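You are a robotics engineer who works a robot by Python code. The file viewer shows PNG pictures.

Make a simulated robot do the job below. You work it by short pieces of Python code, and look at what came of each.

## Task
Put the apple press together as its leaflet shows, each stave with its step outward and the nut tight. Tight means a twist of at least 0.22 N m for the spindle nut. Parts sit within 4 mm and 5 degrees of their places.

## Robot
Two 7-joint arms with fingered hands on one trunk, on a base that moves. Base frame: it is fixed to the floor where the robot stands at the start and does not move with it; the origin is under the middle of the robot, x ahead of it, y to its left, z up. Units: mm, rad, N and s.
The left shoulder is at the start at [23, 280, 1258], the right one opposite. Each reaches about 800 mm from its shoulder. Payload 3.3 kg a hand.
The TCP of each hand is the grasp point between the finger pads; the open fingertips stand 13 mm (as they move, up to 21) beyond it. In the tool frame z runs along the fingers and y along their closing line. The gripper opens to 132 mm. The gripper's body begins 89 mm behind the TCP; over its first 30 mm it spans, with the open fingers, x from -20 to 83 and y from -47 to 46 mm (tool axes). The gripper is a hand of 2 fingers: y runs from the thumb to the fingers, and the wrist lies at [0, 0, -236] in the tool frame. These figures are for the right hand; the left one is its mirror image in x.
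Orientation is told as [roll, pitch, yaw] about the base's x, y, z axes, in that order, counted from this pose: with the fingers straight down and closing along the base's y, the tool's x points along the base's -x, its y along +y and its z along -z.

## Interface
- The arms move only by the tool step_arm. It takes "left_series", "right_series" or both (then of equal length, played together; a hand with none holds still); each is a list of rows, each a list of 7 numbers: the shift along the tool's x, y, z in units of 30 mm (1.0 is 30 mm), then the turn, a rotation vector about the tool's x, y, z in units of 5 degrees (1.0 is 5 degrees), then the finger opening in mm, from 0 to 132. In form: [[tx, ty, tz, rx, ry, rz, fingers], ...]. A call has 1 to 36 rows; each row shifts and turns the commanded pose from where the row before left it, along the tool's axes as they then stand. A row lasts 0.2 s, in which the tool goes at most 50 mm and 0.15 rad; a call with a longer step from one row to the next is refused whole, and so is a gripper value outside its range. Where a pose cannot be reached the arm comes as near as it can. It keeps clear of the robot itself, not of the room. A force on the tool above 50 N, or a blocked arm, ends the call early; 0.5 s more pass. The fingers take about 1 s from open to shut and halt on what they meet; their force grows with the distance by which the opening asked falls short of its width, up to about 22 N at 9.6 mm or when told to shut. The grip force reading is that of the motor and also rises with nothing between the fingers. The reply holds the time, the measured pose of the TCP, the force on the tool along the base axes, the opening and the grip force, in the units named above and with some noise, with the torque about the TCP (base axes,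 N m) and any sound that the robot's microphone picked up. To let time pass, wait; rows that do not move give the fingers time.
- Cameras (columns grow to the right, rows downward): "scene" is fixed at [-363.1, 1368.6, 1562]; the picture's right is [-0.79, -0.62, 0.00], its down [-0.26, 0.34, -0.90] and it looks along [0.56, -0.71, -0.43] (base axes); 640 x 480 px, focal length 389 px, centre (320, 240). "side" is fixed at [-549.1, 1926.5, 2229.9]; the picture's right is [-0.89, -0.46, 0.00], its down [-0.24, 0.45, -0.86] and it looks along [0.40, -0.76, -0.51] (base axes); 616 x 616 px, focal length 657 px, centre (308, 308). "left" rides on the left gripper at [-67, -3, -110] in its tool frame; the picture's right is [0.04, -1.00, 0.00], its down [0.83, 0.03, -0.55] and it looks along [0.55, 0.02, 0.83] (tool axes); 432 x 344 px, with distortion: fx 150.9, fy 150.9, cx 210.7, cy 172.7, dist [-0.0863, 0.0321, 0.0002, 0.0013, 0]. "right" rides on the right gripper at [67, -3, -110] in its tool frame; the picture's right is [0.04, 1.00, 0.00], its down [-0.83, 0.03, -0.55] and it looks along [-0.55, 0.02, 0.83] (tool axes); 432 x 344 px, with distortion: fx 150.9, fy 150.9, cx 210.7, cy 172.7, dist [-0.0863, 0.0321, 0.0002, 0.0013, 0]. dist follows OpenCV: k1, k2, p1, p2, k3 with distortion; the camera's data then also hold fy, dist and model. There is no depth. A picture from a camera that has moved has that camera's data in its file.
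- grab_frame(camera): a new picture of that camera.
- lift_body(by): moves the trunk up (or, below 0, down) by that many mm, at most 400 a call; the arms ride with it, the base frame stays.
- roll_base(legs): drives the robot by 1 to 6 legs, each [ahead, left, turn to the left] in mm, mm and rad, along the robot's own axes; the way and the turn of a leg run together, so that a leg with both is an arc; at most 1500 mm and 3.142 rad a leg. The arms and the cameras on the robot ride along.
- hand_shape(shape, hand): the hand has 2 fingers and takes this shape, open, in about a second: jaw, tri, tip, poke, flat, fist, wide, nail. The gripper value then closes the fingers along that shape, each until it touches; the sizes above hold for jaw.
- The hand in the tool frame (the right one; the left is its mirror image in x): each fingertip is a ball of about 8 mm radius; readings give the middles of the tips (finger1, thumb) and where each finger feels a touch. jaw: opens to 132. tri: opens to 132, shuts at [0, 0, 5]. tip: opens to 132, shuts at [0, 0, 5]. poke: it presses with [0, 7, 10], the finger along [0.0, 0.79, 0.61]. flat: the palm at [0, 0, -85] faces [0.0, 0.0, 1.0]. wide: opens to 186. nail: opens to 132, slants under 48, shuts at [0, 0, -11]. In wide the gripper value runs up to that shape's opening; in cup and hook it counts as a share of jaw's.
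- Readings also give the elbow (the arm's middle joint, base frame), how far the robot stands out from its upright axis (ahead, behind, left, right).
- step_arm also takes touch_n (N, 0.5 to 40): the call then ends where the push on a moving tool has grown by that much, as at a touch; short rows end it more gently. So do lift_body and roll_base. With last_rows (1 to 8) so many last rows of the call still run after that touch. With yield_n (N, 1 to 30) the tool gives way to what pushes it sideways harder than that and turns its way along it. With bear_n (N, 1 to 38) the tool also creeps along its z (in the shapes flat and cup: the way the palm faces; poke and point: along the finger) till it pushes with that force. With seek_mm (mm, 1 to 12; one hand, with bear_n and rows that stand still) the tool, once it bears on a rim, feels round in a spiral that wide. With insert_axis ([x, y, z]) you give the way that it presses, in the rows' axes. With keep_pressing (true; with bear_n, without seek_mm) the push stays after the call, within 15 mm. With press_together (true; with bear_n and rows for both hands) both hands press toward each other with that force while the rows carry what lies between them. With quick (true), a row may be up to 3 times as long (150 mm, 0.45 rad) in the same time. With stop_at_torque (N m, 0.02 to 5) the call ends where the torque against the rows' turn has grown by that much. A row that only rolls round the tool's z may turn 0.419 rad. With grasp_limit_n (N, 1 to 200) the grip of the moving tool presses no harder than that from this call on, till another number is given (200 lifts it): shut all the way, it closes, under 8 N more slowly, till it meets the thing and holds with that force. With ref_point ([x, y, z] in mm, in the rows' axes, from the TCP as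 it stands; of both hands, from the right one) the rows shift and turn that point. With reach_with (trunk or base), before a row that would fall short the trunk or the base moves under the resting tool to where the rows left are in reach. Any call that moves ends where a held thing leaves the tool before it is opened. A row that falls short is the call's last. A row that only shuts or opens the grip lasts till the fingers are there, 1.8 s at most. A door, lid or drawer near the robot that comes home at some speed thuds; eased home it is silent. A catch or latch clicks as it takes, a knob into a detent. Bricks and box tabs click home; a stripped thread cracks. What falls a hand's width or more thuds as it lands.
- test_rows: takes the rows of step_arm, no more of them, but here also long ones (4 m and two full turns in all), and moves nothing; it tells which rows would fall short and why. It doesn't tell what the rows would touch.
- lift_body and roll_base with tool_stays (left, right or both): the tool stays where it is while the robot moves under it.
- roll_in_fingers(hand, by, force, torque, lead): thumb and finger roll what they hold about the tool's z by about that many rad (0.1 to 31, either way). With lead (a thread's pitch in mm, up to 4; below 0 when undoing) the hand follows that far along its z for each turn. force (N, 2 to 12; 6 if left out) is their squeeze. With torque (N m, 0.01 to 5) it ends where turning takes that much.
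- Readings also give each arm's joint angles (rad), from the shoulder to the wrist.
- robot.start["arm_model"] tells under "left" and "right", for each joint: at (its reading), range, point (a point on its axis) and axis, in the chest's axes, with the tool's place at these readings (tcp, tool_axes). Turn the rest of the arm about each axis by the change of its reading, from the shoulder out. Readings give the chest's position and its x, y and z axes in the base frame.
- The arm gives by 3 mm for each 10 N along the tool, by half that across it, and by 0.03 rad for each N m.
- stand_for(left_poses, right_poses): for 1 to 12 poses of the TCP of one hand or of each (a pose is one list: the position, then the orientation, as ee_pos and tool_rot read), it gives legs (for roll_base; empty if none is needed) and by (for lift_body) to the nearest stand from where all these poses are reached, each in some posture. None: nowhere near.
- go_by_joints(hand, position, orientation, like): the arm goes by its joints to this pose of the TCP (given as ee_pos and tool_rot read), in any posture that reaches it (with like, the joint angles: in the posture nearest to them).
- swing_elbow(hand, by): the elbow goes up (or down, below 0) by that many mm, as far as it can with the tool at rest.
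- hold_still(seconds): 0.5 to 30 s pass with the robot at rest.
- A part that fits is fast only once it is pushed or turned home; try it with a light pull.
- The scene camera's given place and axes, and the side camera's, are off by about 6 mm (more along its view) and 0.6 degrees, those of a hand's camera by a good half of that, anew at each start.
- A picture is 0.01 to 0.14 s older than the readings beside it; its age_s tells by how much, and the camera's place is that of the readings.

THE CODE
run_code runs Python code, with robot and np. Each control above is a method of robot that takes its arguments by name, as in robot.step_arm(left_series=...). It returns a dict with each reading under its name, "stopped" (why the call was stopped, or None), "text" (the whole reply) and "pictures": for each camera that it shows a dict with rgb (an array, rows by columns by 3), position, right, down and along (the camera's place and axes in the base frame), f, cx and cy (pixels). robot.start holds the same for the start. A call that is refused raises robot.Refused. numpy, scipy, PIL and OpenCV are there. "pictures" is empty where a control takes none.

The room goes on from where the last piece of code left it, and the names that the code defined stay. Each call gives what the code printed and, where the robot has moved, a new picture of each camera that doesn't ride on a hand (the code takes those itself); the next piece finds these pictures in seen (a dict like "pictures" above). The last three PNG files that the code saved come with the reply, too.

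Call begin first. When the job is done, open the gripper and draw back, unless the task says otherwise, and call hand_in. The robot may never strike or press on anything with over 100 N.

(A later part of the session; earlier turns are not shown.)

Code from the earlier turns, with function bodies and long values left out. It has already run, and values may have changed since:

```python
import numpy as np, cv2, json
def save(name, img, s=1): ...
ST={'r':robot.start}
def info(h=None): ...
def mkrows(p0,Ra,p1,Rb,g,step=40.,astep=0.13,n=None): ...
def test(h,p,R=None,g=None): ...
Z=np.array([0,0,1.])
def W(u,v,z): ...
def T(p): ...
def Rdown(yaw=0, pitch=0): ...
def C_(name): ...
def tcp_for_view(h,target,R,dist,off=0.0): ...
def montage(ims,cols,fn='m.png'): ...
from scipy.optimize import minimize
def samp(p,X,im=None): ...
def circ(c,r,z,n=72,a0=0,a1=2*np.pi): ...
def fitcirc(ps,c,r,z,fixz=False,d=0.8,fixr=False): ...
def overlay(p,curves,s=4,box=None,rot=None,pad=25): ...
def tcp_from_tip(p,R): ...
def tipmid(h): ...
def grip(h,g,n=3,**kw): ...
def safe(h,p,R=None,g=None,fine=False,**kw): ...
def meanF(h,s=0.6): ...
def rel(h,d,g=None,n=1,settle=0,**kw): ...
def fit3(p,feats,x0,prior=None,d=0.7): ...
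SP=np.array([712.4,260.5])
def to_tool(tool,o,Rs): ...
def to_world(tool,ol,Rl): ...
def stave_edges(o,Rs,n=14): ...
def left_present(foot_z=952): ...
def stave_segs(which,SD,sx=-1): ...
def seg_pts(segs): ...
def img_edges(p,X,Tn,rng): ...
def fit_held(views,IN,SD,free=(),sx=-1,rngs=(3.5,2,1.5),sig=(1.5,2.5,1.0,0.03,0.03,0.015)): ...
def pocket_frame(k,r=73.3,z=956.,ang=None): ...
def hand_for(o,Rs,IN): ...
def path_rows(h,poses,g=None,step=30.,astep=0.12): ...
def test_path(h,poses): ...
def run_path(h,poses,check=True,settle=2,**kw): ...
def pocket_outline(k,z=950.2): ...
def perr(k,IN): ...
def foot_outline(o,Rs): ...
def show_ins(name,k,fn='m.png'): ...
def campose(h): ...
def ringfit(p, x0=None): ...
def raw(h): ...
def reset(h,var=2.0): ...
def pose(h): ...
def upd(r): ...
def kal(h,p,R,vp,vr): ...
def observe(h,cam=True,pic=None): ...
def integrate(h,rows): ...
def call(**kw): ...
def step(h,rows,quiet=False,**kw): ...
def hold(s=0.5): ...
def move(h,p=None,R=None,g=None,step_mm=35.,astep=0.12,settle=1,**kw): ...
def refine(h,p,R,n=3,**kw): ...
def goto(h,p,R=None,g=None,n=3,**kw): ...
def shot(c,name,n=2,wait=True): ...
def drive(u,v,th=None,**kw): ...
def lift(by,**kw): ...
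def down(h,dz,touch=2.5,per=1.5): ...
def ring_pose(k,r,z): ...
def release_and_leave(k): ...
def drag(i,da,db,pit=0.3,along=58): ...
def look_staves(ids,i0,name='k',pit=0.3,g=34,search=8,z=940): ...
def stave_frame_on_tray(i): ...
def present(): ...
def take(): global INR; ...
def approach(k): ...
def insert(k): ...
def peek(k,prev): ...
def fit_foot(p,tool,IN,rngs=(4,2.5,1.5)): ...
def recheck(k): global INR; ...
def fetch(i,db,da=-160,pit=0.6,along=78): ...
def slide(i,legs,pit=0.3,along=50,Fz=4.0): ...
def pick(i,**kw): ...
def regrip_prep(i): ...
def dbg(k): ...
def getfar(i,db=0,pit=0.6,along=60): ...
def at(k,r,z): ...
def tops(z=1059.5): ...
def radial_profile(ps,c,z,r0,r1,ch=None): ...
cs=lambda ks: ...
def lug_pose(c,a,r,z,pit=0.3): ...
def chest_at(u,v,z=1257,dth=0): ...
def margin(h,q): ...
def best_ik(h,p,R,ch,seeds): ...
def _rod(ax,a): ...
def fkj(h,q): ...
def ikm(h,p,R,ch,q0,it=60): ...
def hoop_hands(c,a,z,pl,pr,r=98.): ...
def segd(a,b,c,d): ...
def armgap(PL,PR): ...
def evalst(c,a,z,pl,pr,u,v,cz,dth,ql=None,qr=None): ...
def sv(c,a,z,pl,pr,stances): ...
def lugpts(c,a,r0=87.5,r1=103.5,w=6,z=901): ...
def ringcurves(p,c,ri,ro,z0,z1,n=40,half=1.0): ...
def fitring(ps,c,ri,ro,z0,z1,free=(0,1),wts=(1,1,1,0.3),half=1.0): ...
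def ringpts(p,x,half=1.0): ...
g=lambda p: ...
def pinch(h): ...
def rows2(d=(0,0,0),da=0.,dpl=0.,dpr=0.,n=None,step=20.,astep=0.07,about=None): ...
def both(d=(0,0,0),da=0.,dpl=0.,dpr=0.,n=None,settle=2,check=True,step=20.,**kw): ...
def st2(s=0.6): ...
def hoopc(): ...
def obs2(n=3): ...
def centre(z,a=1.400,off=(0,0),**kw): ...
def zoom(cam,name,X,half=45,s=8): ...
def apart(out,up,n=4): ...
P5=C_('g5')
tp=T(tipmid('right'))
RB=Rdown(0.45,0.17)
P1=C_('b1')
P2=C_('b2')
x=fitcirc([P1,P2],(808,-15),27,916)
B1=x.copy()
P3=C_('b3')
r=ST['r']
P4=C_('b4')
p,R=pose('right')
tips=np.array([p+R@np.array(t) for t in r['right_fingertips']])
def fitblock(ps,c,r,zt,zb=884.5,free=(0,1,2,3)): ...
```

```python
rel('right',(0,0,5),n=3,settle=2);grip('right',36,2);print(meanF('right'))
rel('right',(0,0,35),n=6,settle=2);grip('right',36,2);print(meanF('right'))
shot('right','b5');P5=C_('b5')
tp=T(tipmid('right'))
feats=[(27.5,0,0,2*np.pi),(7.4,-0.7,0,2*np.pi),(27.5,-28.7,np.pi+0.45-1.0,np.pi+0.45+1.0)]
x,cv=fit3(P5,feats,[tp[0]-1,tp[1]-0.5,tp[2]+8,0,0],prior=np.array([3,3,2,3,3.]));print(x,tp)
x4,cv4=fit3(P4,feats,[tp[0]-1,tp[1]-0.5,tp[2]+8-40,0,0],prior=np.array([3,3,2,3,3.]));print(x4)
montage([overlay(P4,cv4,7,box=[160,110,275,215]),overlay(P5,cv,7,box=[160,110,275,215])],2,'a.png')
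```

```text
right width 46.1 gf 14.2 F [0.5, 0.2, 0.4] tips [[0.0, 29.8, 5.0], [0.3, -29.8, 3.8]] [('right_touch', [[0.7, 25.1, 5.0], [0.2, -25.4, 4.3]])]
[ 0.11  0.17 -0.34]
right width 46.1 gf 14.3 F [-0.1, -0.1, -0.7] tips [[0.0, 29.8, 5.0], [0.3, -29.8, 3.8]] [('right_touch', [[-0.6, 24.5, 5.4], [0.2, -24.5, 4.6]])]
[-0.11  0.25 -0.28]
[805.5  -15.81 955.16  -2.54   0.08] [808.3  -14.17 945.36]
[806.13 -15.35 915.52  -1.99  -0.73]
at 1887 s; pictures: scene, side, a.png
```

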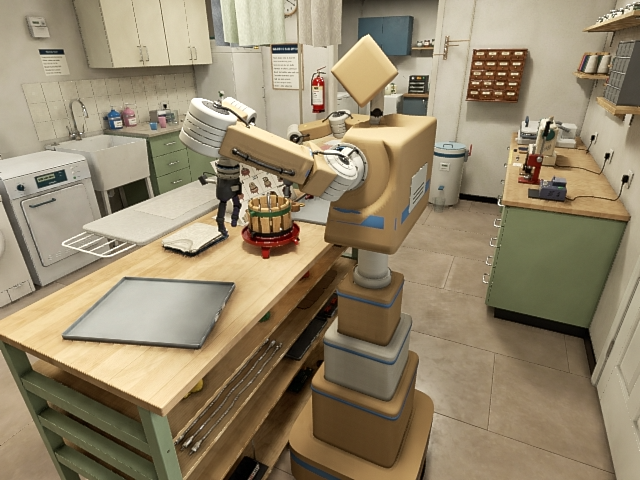

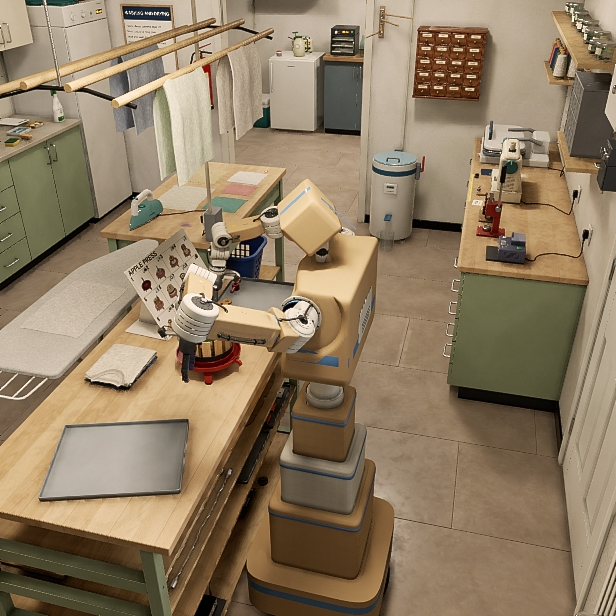

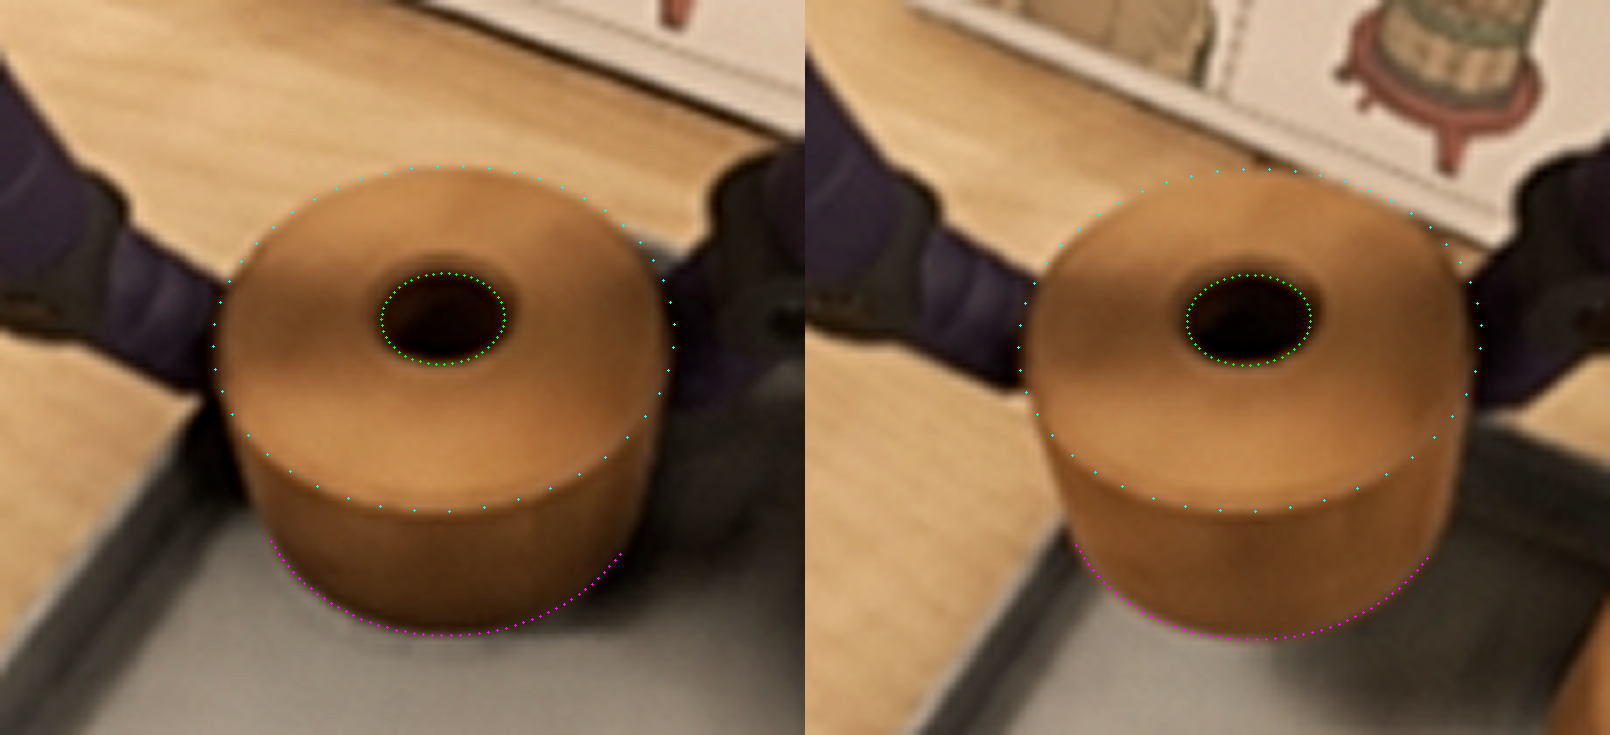

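```python
p,R=pose('right');tp=T(tipmid('right'))
BT=to_tool('right',W(tp[0]-1.3,tp[1]-0.8,tp[2]+8.3-28.7)) if False else R.T@(W(tp[0]-1.3,tp[1]-0.8,tp[2]+8.3-28.7)-p)
print(BT)
RP=Rdown(0.0,0.17)
def over(z,R=None,off=(0,0)):
    R=pose('right')[1] if R is None else R
    return W(SP[0]+off[0],SP[1]+off[1],z)-R@BT,R
run_path('right',[(p+Z*60,RB),(W(770,40,1145),RB),over(1125,RP)])
RLv=Rdown(1.4,-0.6);pv=tcp_for_view('left',W(SP[0],SP[1],1095),RLv,235,off=0.0);print(T(pv))
run_path('left',[(W(680,560,1150),Rdown(0.9,-0.3)),(pv,RLv)])
step('left',[[0,0,0,0,0,0,110]]*4)
goto('right',*over(1106,RP),n=4)
shot('left','l1');shot('right','r1')
def axis(z0,z1): return np.array([W(SP[0],SP[1],z) for z in np.arange(z0,z1,4.)])
p,R=pose('right');c=T(p+R@BT)
montage([overlay(g(C_(nm)),[axis(1010,1140),circ(c,27.5,c[2],40),circ(c,27.5,c[2]+28.7,40)],6,box=[150,100,280,240]) for nm in ('l1','r1')],2,'a.png');info()
```

```text
[ 4.94 -0.17 24.85]
[ 726.5   359.89 1130.43]
left pos [631.5, 508.4, 1132.5] rot [0.001, 0.603, 1.617] F [-0.3, -0.2, 0.2] M [-0.01, -0.01, -0.01] w 109.1 gf 0.1 q [1.866, 0.302, -1.717, 1.279, -1.065, 0.654, -0.538]
right pos [639.4, 407.0, 1131.4] rot [-0.006, -0.171, 0.218] F [-0.1, 0.7, -0.2] M [-0.01, -0.01, 0.03] w 46.2 gf 13.7 q [2.168, -0.066, -1.943, 1.391, -1.255, 0.478, 1.447]
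t 1901.3 base [201.9, 368.1, 0.215] chest [207.7, 373.5, 1297.9] stopped None
at 1901 s; pictures: scene, side, a.png
```

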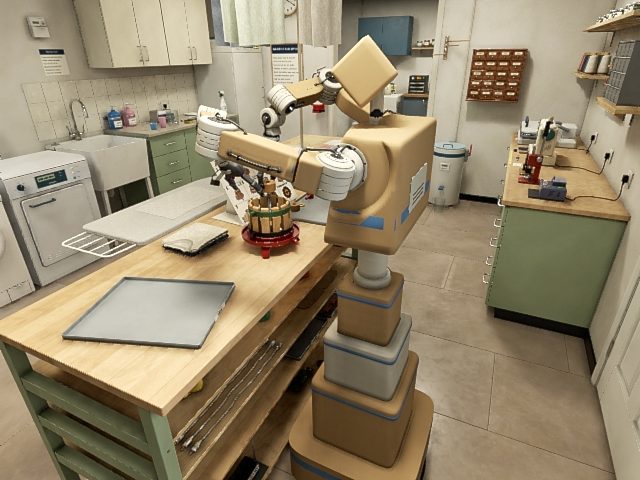

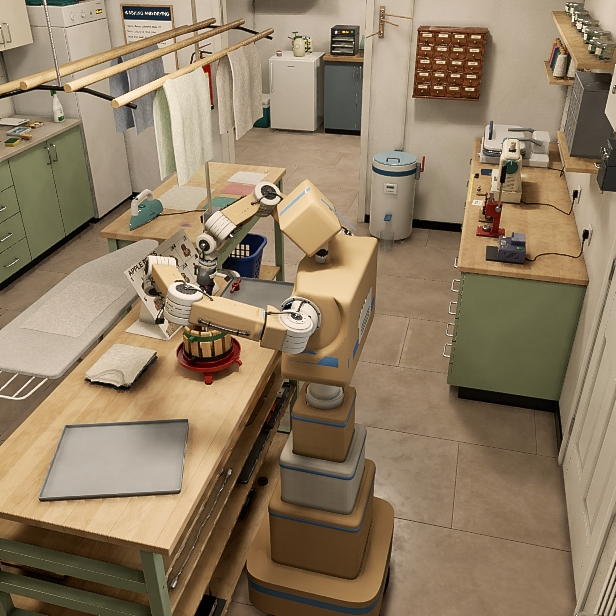

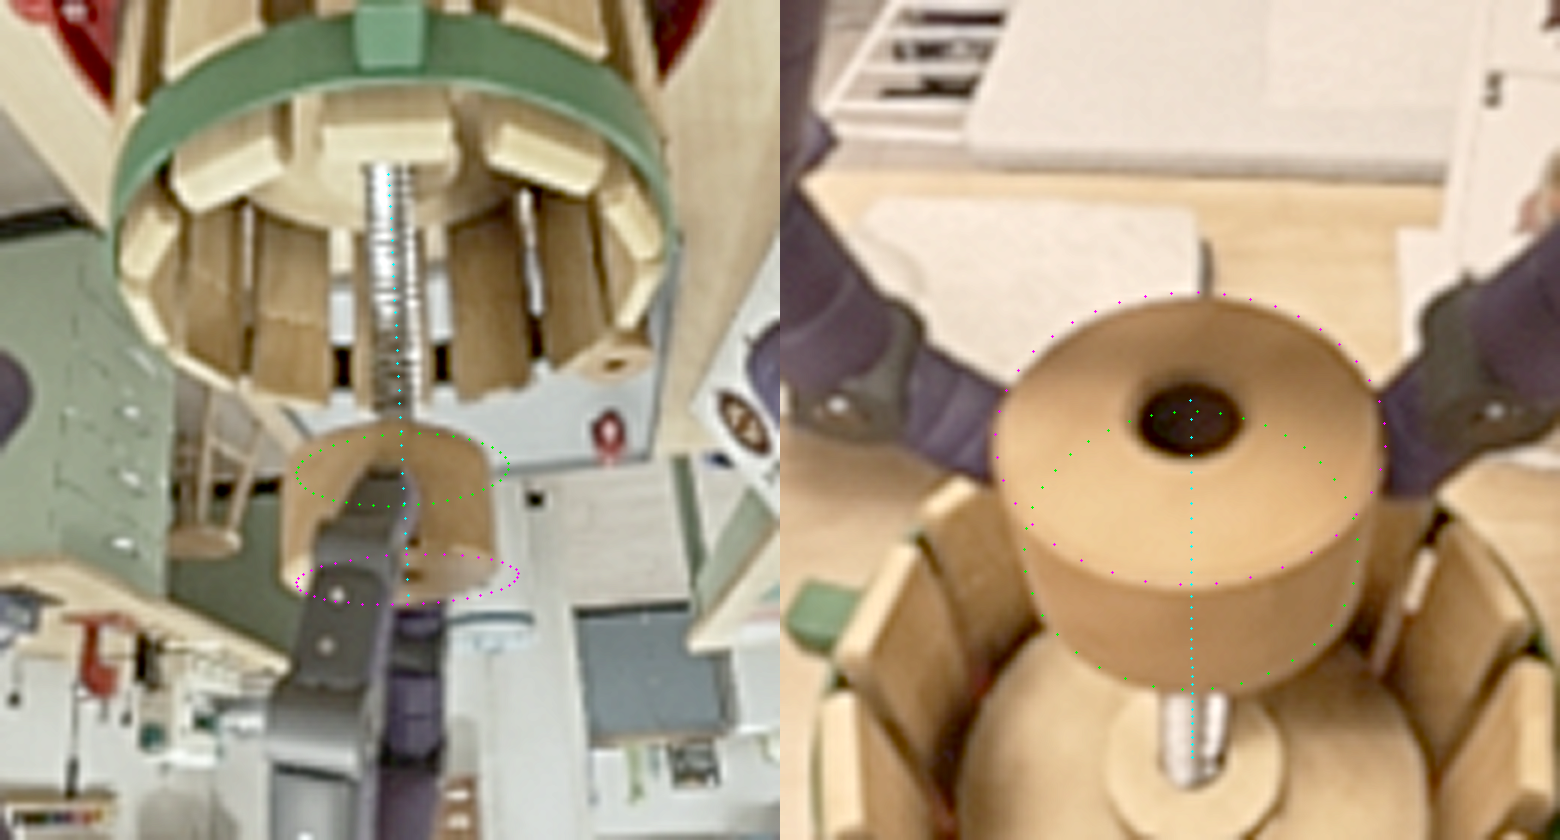

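```python
rel('right',(2.4,-0.2,0),settle=2)
p,R=pose('right');BT=R.T@(W(SP[0],SP[1],T(p+R@BT)[2]-1.5)-p);print(BT)
r=down('right',25,touch=2.5,per=1.0);print(r['stopped'],T(pose('right')[0]+pose('right')[1]@BT),meanF('right'))
shot('left','l1');shot('right','r1')
montage([overlay(g(C_(nm)),[axis(1010,1140)],6,box=[150,100,280,240]) for nm in ('l1','r1')],2,'a.png')
```

```text
[ 7.37  0.   25.95]
None [ 712.4   260.5  1079.45] [-0.47 -0.01 -0.75]
at 1909 s; pictures: scene, side, a.png
```

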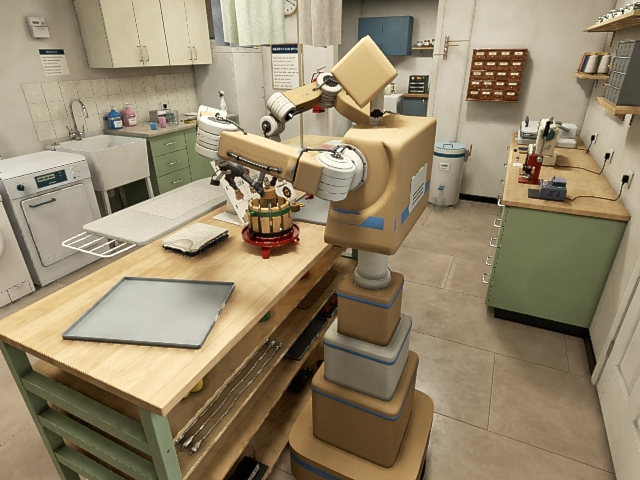

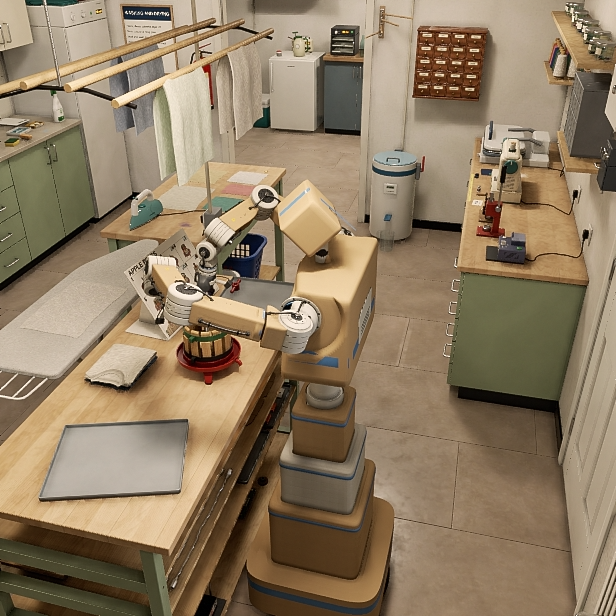

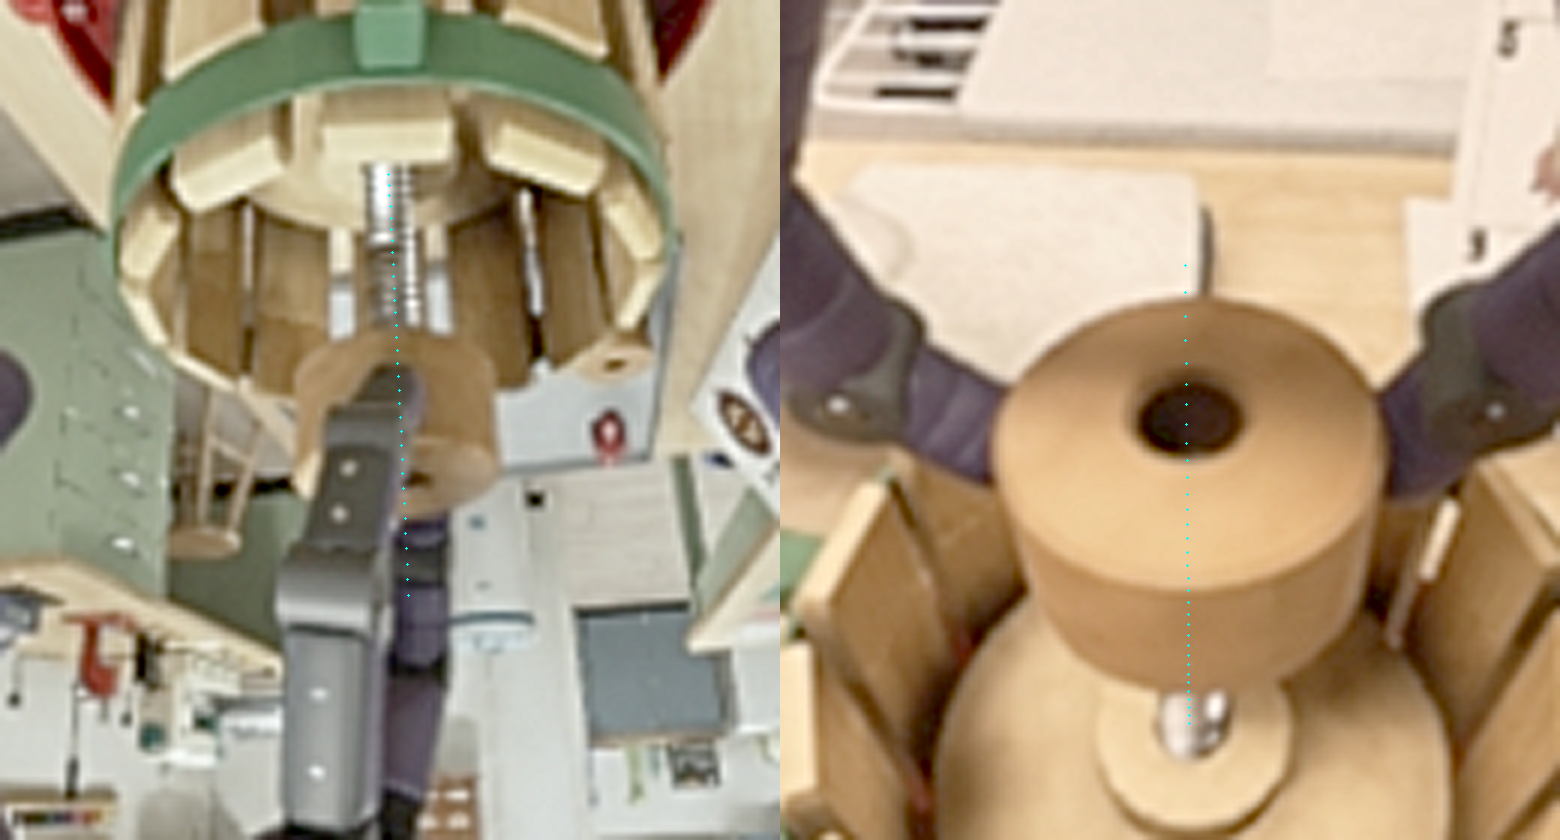

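```python
bz=lambda: T(pose('right')[0]+pose('right')[1]@BT)
r=down('right',50,touch=2.5,per=1.5);print(r['stopped'],bz(),meanF('right'),r.get('right_touch'))
shot('right','r0')
if not r['stopped']:
    r=down('right',26,touch=2.0,per=0.8);print(r['stopped'],bz(),meanF('right'),r.get('right_touch'))
shot('left','l1');shot('right','r1')
montage([overlay(g(C_(nm)),[],4,box=[110,70,320,260]) for nm in ('r0','r1')],2,'a.png')
save('b.png',overlay(g(C_('l1')),[],6,box=[150,100,280,240]))
```

```text
stopped in row 21 (right hand): the force on the tool changed by as much as was asked; the commanded pose now lies on the row's line, as far along as the tool got [ 713.54  260.82 1053.17] [-2.53 -1.12 -1.12] [[0.6, 23.4, 4.1], [-0.4, -25.8, 4.0]]
at 1916 s; pictures: scene, side, a.png, b.png
```

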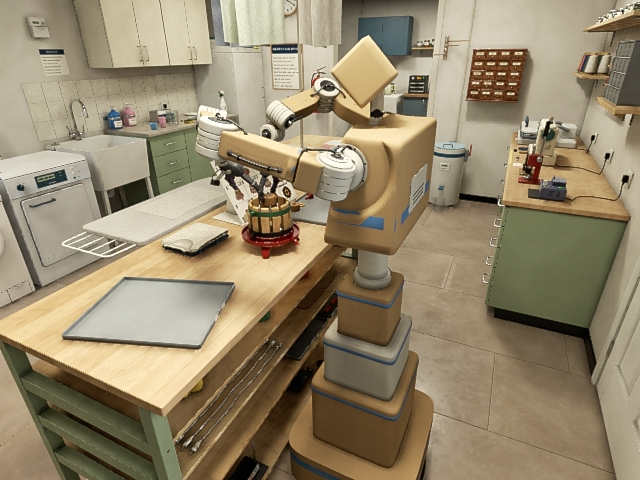

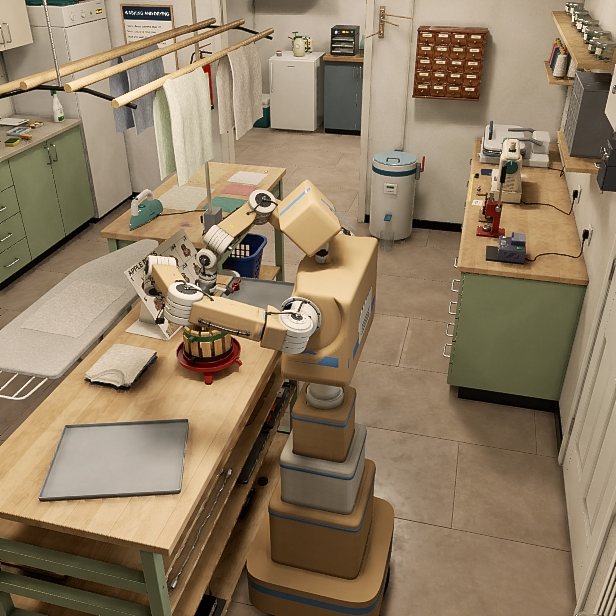

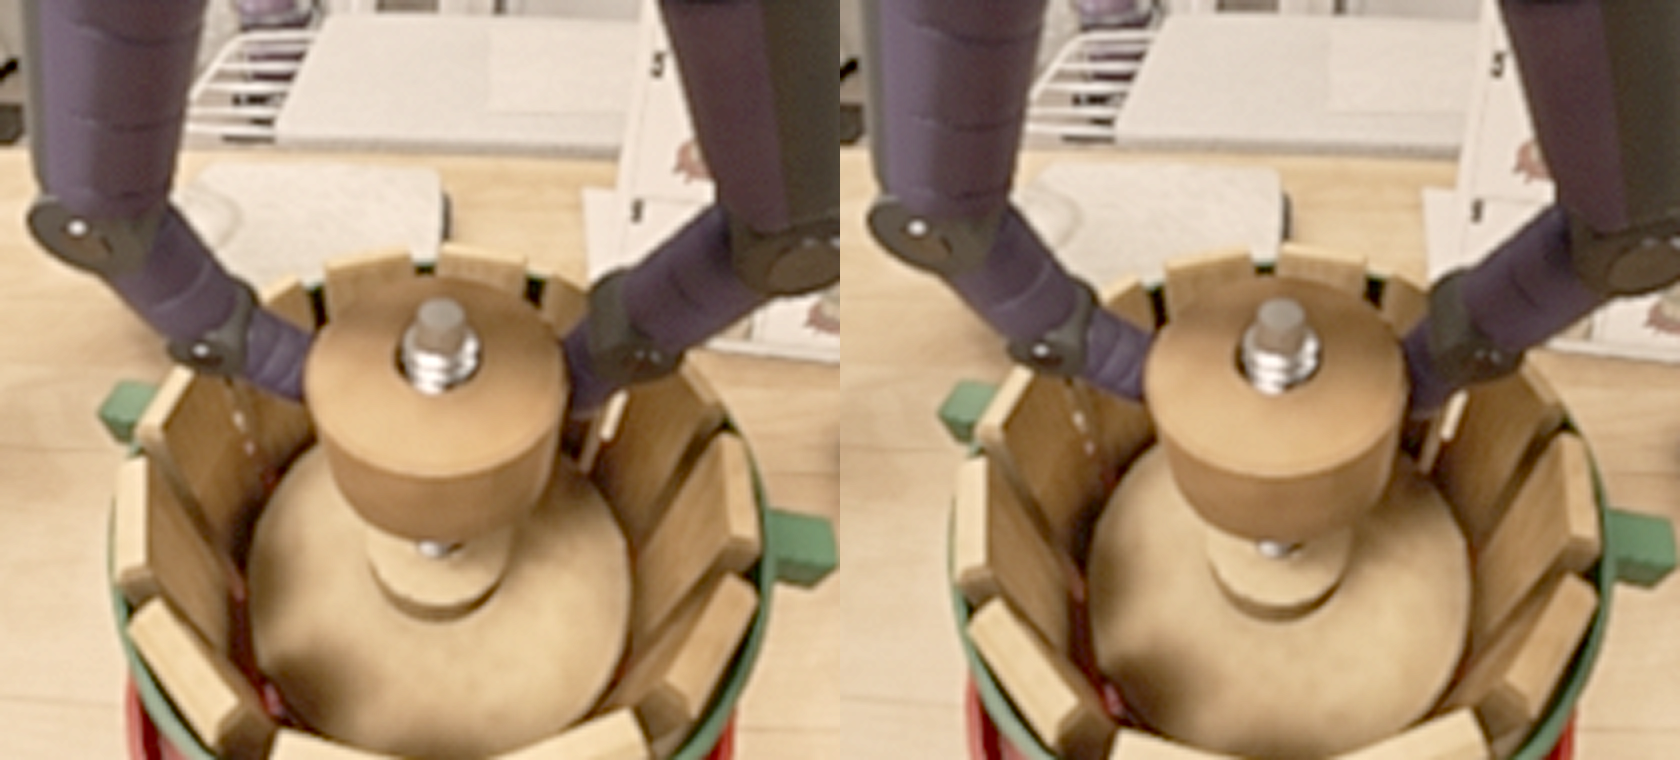

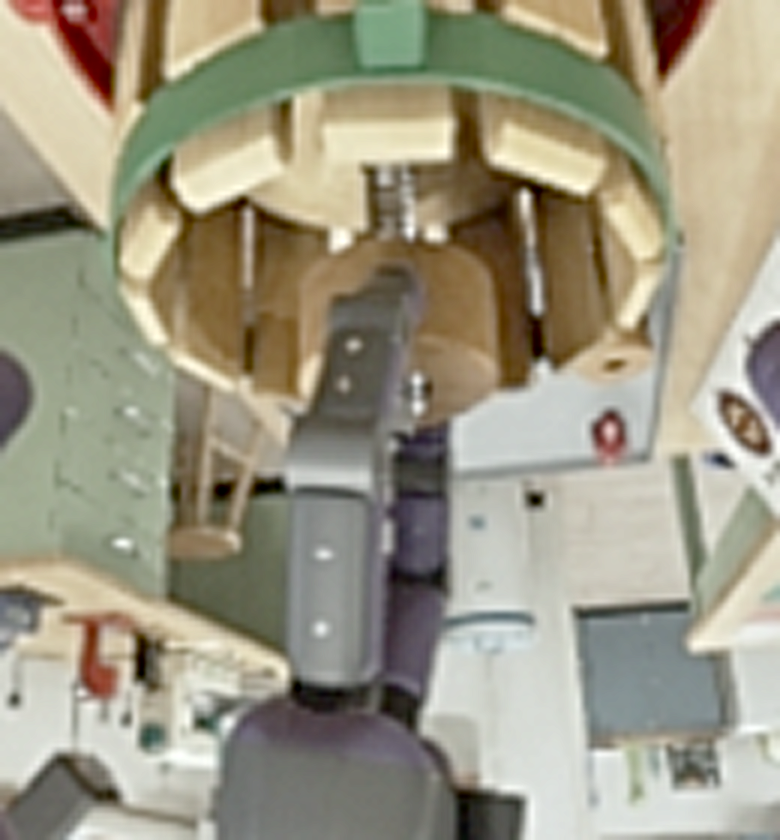

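```python
def ease(h='right',k=0.3,n=3,tol=0.7):
    for i in range(n):
        f=meanF(h)
        if np.hypot(f[0],f[1])<tol: break
        rel(h,(np.clip(k*f[0],-1,1),np.clip(k*f[1],-1,1),0),settle=2)
    return meanF(h)
print(ease())
for i in range(8):
    rem=bz()[2]-1003
    r=down('right',min(20,rem),touch=2.5,per=1.2 if rem>25 else 0.7);f=meanF('right');print(bool(r['stopped']),bz(),f,r.get('right_touch'))
    if f[2]>1.2 and f[2]>np.hypot(f[0],f[1]): break
    ease()
    if bz()[2]<1003.5: break
shot('left','l1');shot('right','r1')
montage([overlay(g(C_('r1')),[],4,box=[110,70,320,260]),overlay(g(C_('l1')),[],6,box=[150,100,280,227])],2,'a.png')
```

```text
[ 0.34 -0.83 -1.02]
False [ 712.5   260.52 1032.92] [-0.38  0.11 -0.54] [[-0.4, 25.1, 4.6], [0.3, -24.4, 4.5]]
False [ 712.5   260.52 1012.92] [-0.45  1.19 -0.26] [[-0.3, 25.0, 3.7], [0.5, -24.9, 3.8]]
True [ 711.78  258.39 1007.37] [0.09 0.03 1.28] [[0.4, 24.8, 4.0], [0.5, -24.8, 3.9]]
at 1937 s; pictures: scene, side, a.png
```

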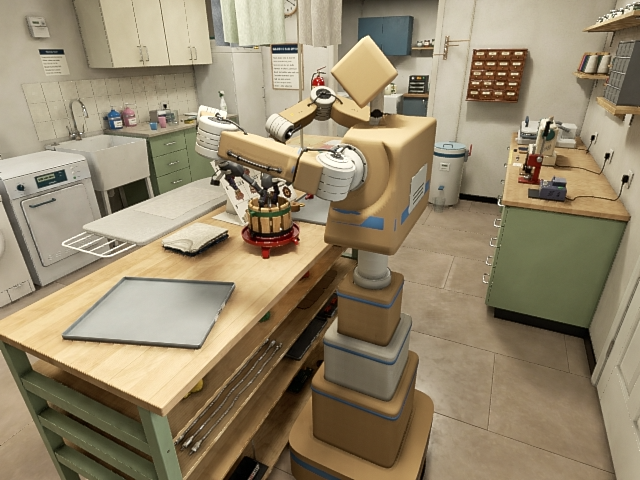

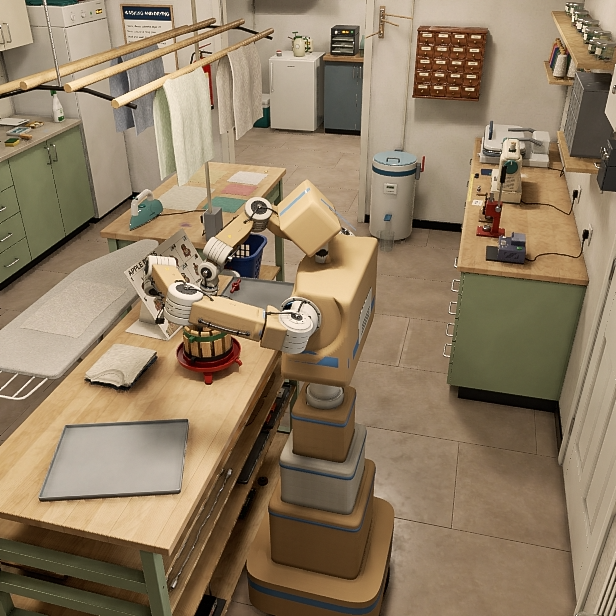

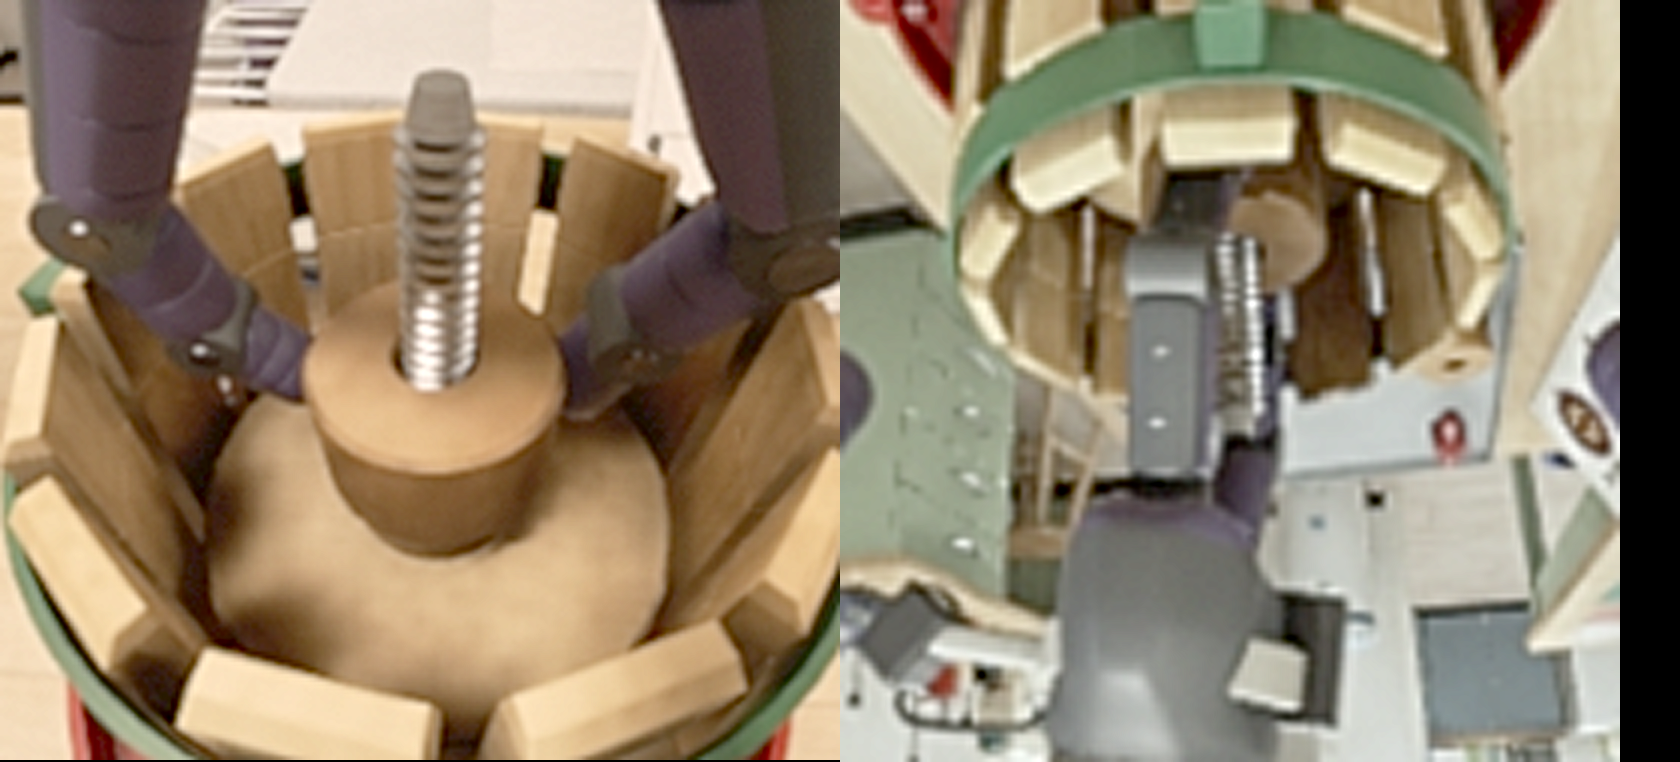

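```python
r=step('right',[[0,0,0,0,0,0,g_] for g_ in (42,46,50,54,58,60,60)]);grip('right',60,2);print(meanF('right'))
p,R=pose('right')
r=step('right',mkrows(p,R,p+Z*40,R,60,n=14),touch_n=3);print(r['stopped'],meanF('right'))
assert not r['stopped']
safe('right',pose('right')[0]+Z*70)
step('right',[[0,0,0,0,0,0,68]]*2)
shot('left','l1');shot('right','r1')
montage([overlay(g(C_('r1')),[circ(SP,26.5,1039)],4,box=[110,30,320,220]),overlay(g(C_('l1')),[circ(SP,26.5,1039)],6,box=[150,100,280,227])],2,'a.png')
print(fitcirc([C_('r1'),C_('l1')],SP,26.5,1039))
```

```text
right width 59.8 gf 0.1 F [-0.6, 1.6, 0.4] tips [[0.4, 36.8, 5.1], [-0.4, -38.2, 4.0]] []
[ 0.3  -0.21 -0.03]
None [ 0.43 -0.29 -0.37]
[ 712.2   260.24   26.5  1036.39]
at 1946 s; pictures: scene, side, a.png
```

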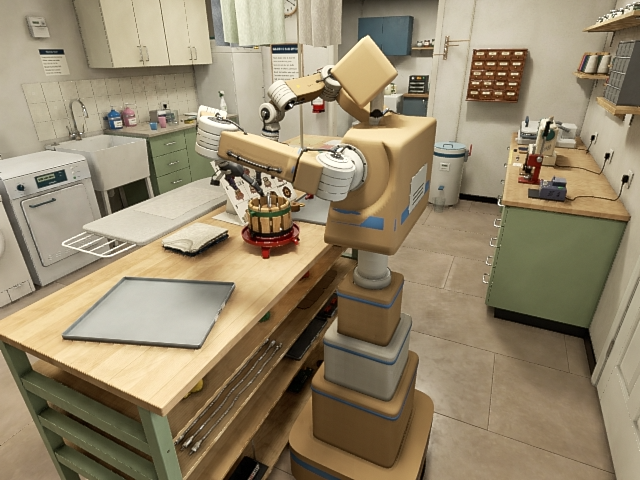

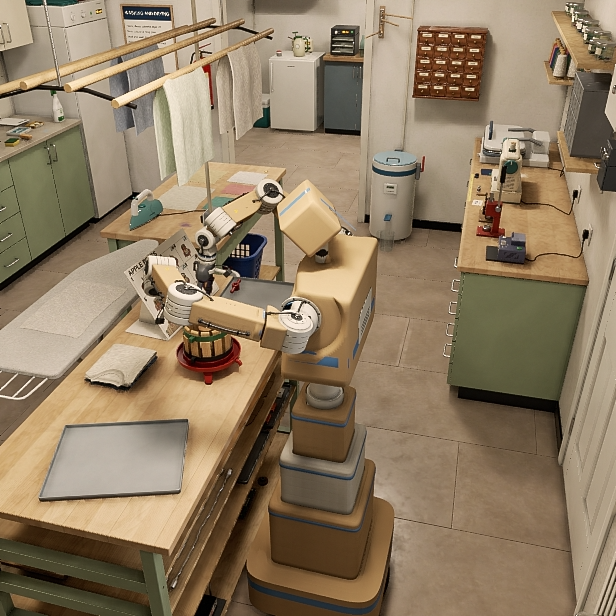

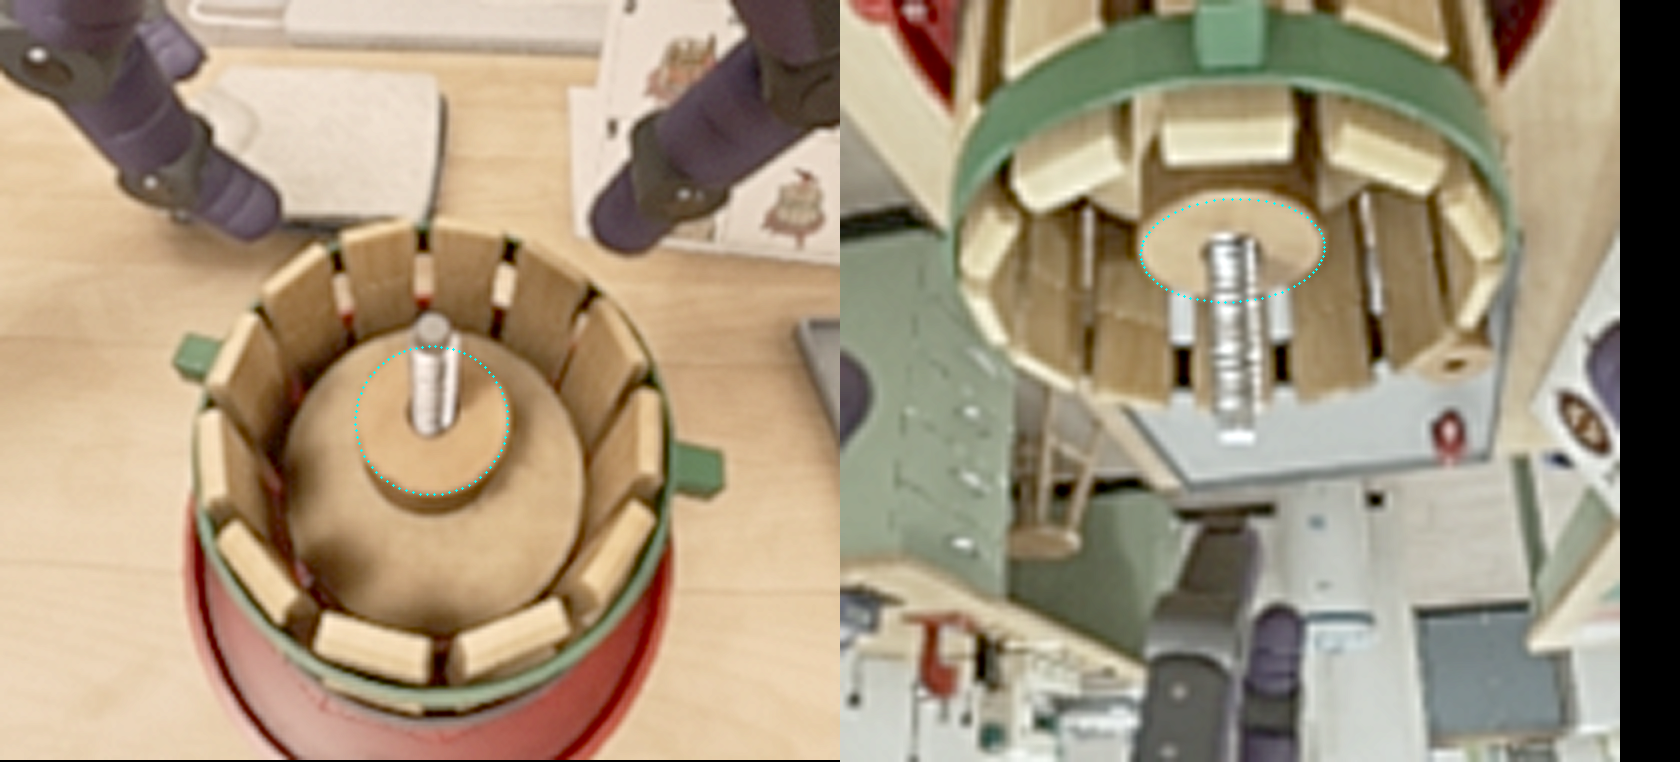

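```python
RB=Rdown(0.0,0.2)
run_path('right',[(W(740,60,1140),RB),(tcp_from_tip(W(800,-88,1000),RB),RB)])
print(test('right',tcp_from_tip(W(807.6,-88,903),RB),RB))
safe('right',tcp_from_tip(W(807,-88,950),RB),RB,fine=True);shot('right','b1');P1=C_('b1')
goto('right',tcp_from_tip(W(807,-88,927),RB),RB);shot('right','b2');P2=C_('b2')
x=fitcirc([P1,P2],(807.6,-88),27,914);print(x);print(fitcirc([P1,P2],x[:2],7.4,915,fixz=True),fitcirc([P1,P2],x[:2],27,915,fixz=True))
B2=fitcirc([P1,P2],x[:2],27,915,fixz=True)
montage([overlay(P,[circ(B2,B2[2],B2[3]),circ(B2,7.4,B2[3],24)],4,box=[115,80,315,250]) for P in (P1,P2)],2,'a.png')
```

```text
every row is in reach
right fingertips at the last pose, as now bent (base frame): [[799.0, 129.0, 901.0], [817.0, 47.0, 901.0]]
[802.77 -95.55  25.31 923.03]
[809.11 -95.63   7.27 915.  ] [808.79 -95.45  26.95 915.  ]
at 1958 s; pictures: scene, side, a.png
```

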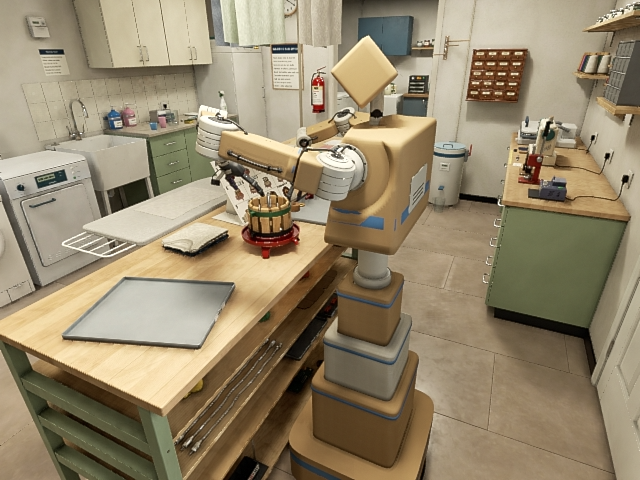

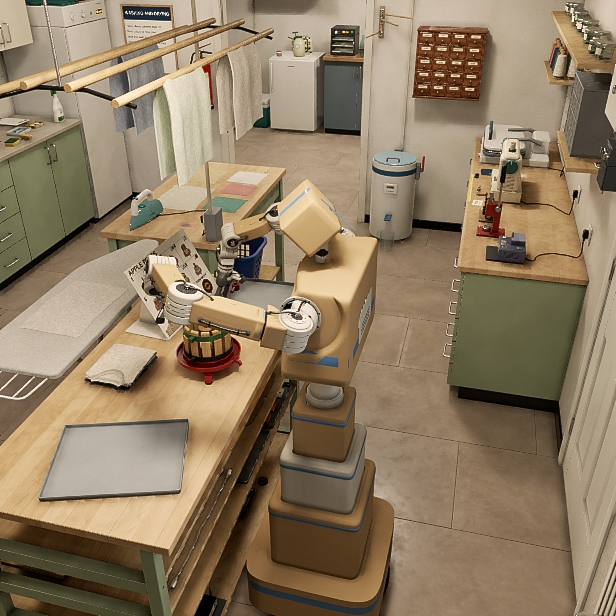

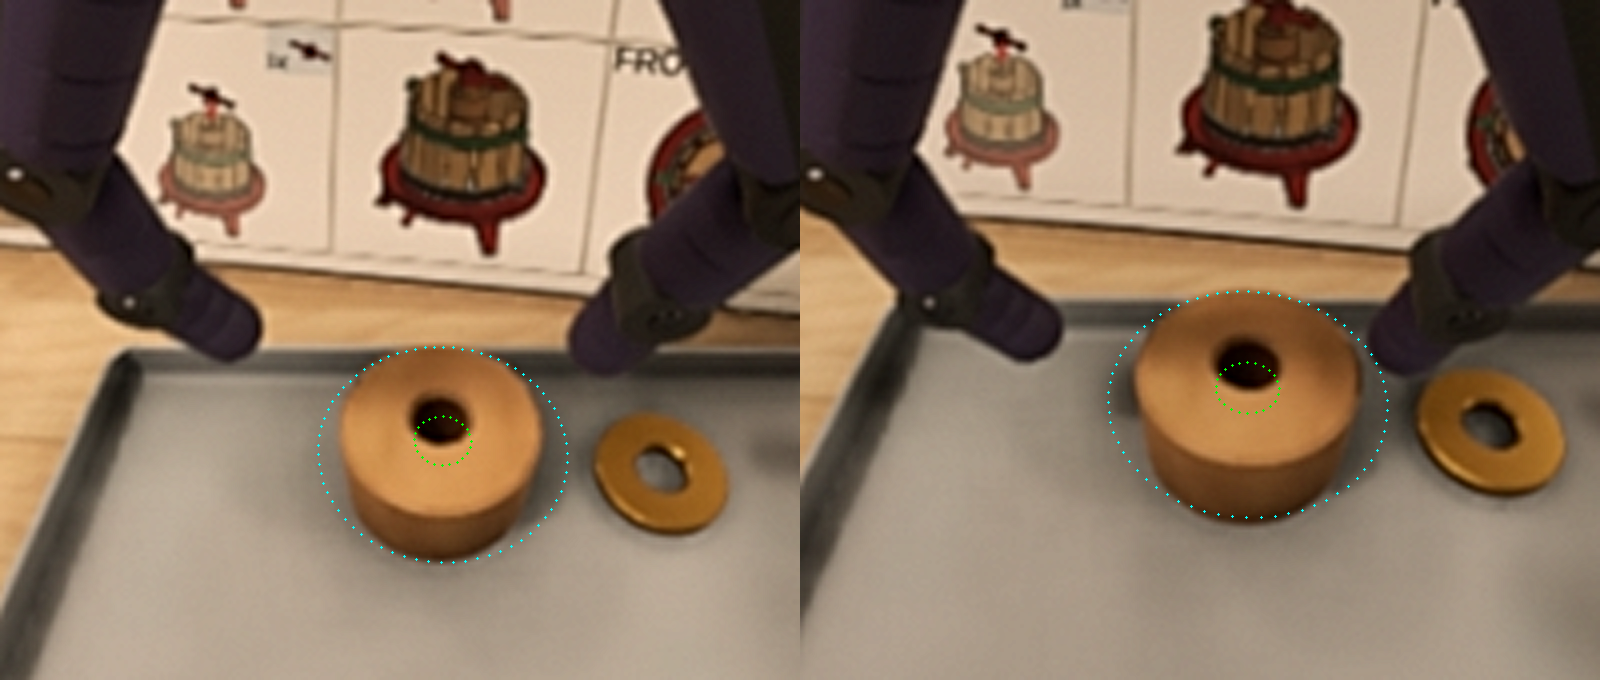

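```python
B2=fitcirc([P1,P2],(808.8,-95.5),27,915,fixz=True);print(B2)
assert abs(B2[2]-27)<1
move('right',tcp_from_tip(W(B2[0]-0.8,B2[1],924),RB),RB,settle=2)
r=down('right',924-904.5,touch=2.0,per=1.2);print(r['stopped'],T(tipmid('right')),meanF('right'),r.get('right_touch'))
shot('right','b3')
r=step('right',[[0,0,0,0,0,0,g_] for g_ in (64,60,56,52,48,44,40,36,36)],grasp_limit_n=14)
grip('right',36,2)
assert ST['r']['right_gripper_force']>9 and ST['r']['right_width']>43
rel('right',(0,0,40),n=6,settle=2);grip('right',36,1);print(meanF('right'))
shot('right','b6');P6=C_('b6');tp=T(tipmid('right'))
x,cv=fit3(P6,feats,[tp[0]-1,tp[1]-0.5,tp[2]+9,0,0],prior=np.array([3,3,2,3,3.]));print(x,tp,x[:3]-tp)
montage([overlay(C_('b3'),[],7,box=[160,110,275,215]),overlay(P6,cv,7,box=[160,110,275,215])],2,'a.png')
```

```text
[808.79 -95.46  26.95 915.  ]
None [807.99 -95.46 904.5 ] [ 0.   -0.13  0.11] None
right width 48.0 gf 14.1 F [-0.1, -0.9, -0.3] tips [[-0.7, 31.3, 4.7], [0.1, -32.9, 5.5]] [('right_touch', [[1.3, 25.7, 3.8], [-1.9, -27.8, 4.7]])]
right width 48.2 gf 14.3 F [0.9, 0.3, -0.5] tips [[-0.7, 31.3, 4.7], [0.1, -32.9, 5.5]] [('right_touch', [[1.9, 25.9, 3.9], [-2.3, -27.2, 5.1]])]
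[ 0.02 -0.09 -0.47]
[809.24 -96.52 953.87   1.3    0.36] [808.02 -95.26 944.69] [ 1.22 -1.25  9.18]
at 1969 s; pictures: scene, side, a.png
```

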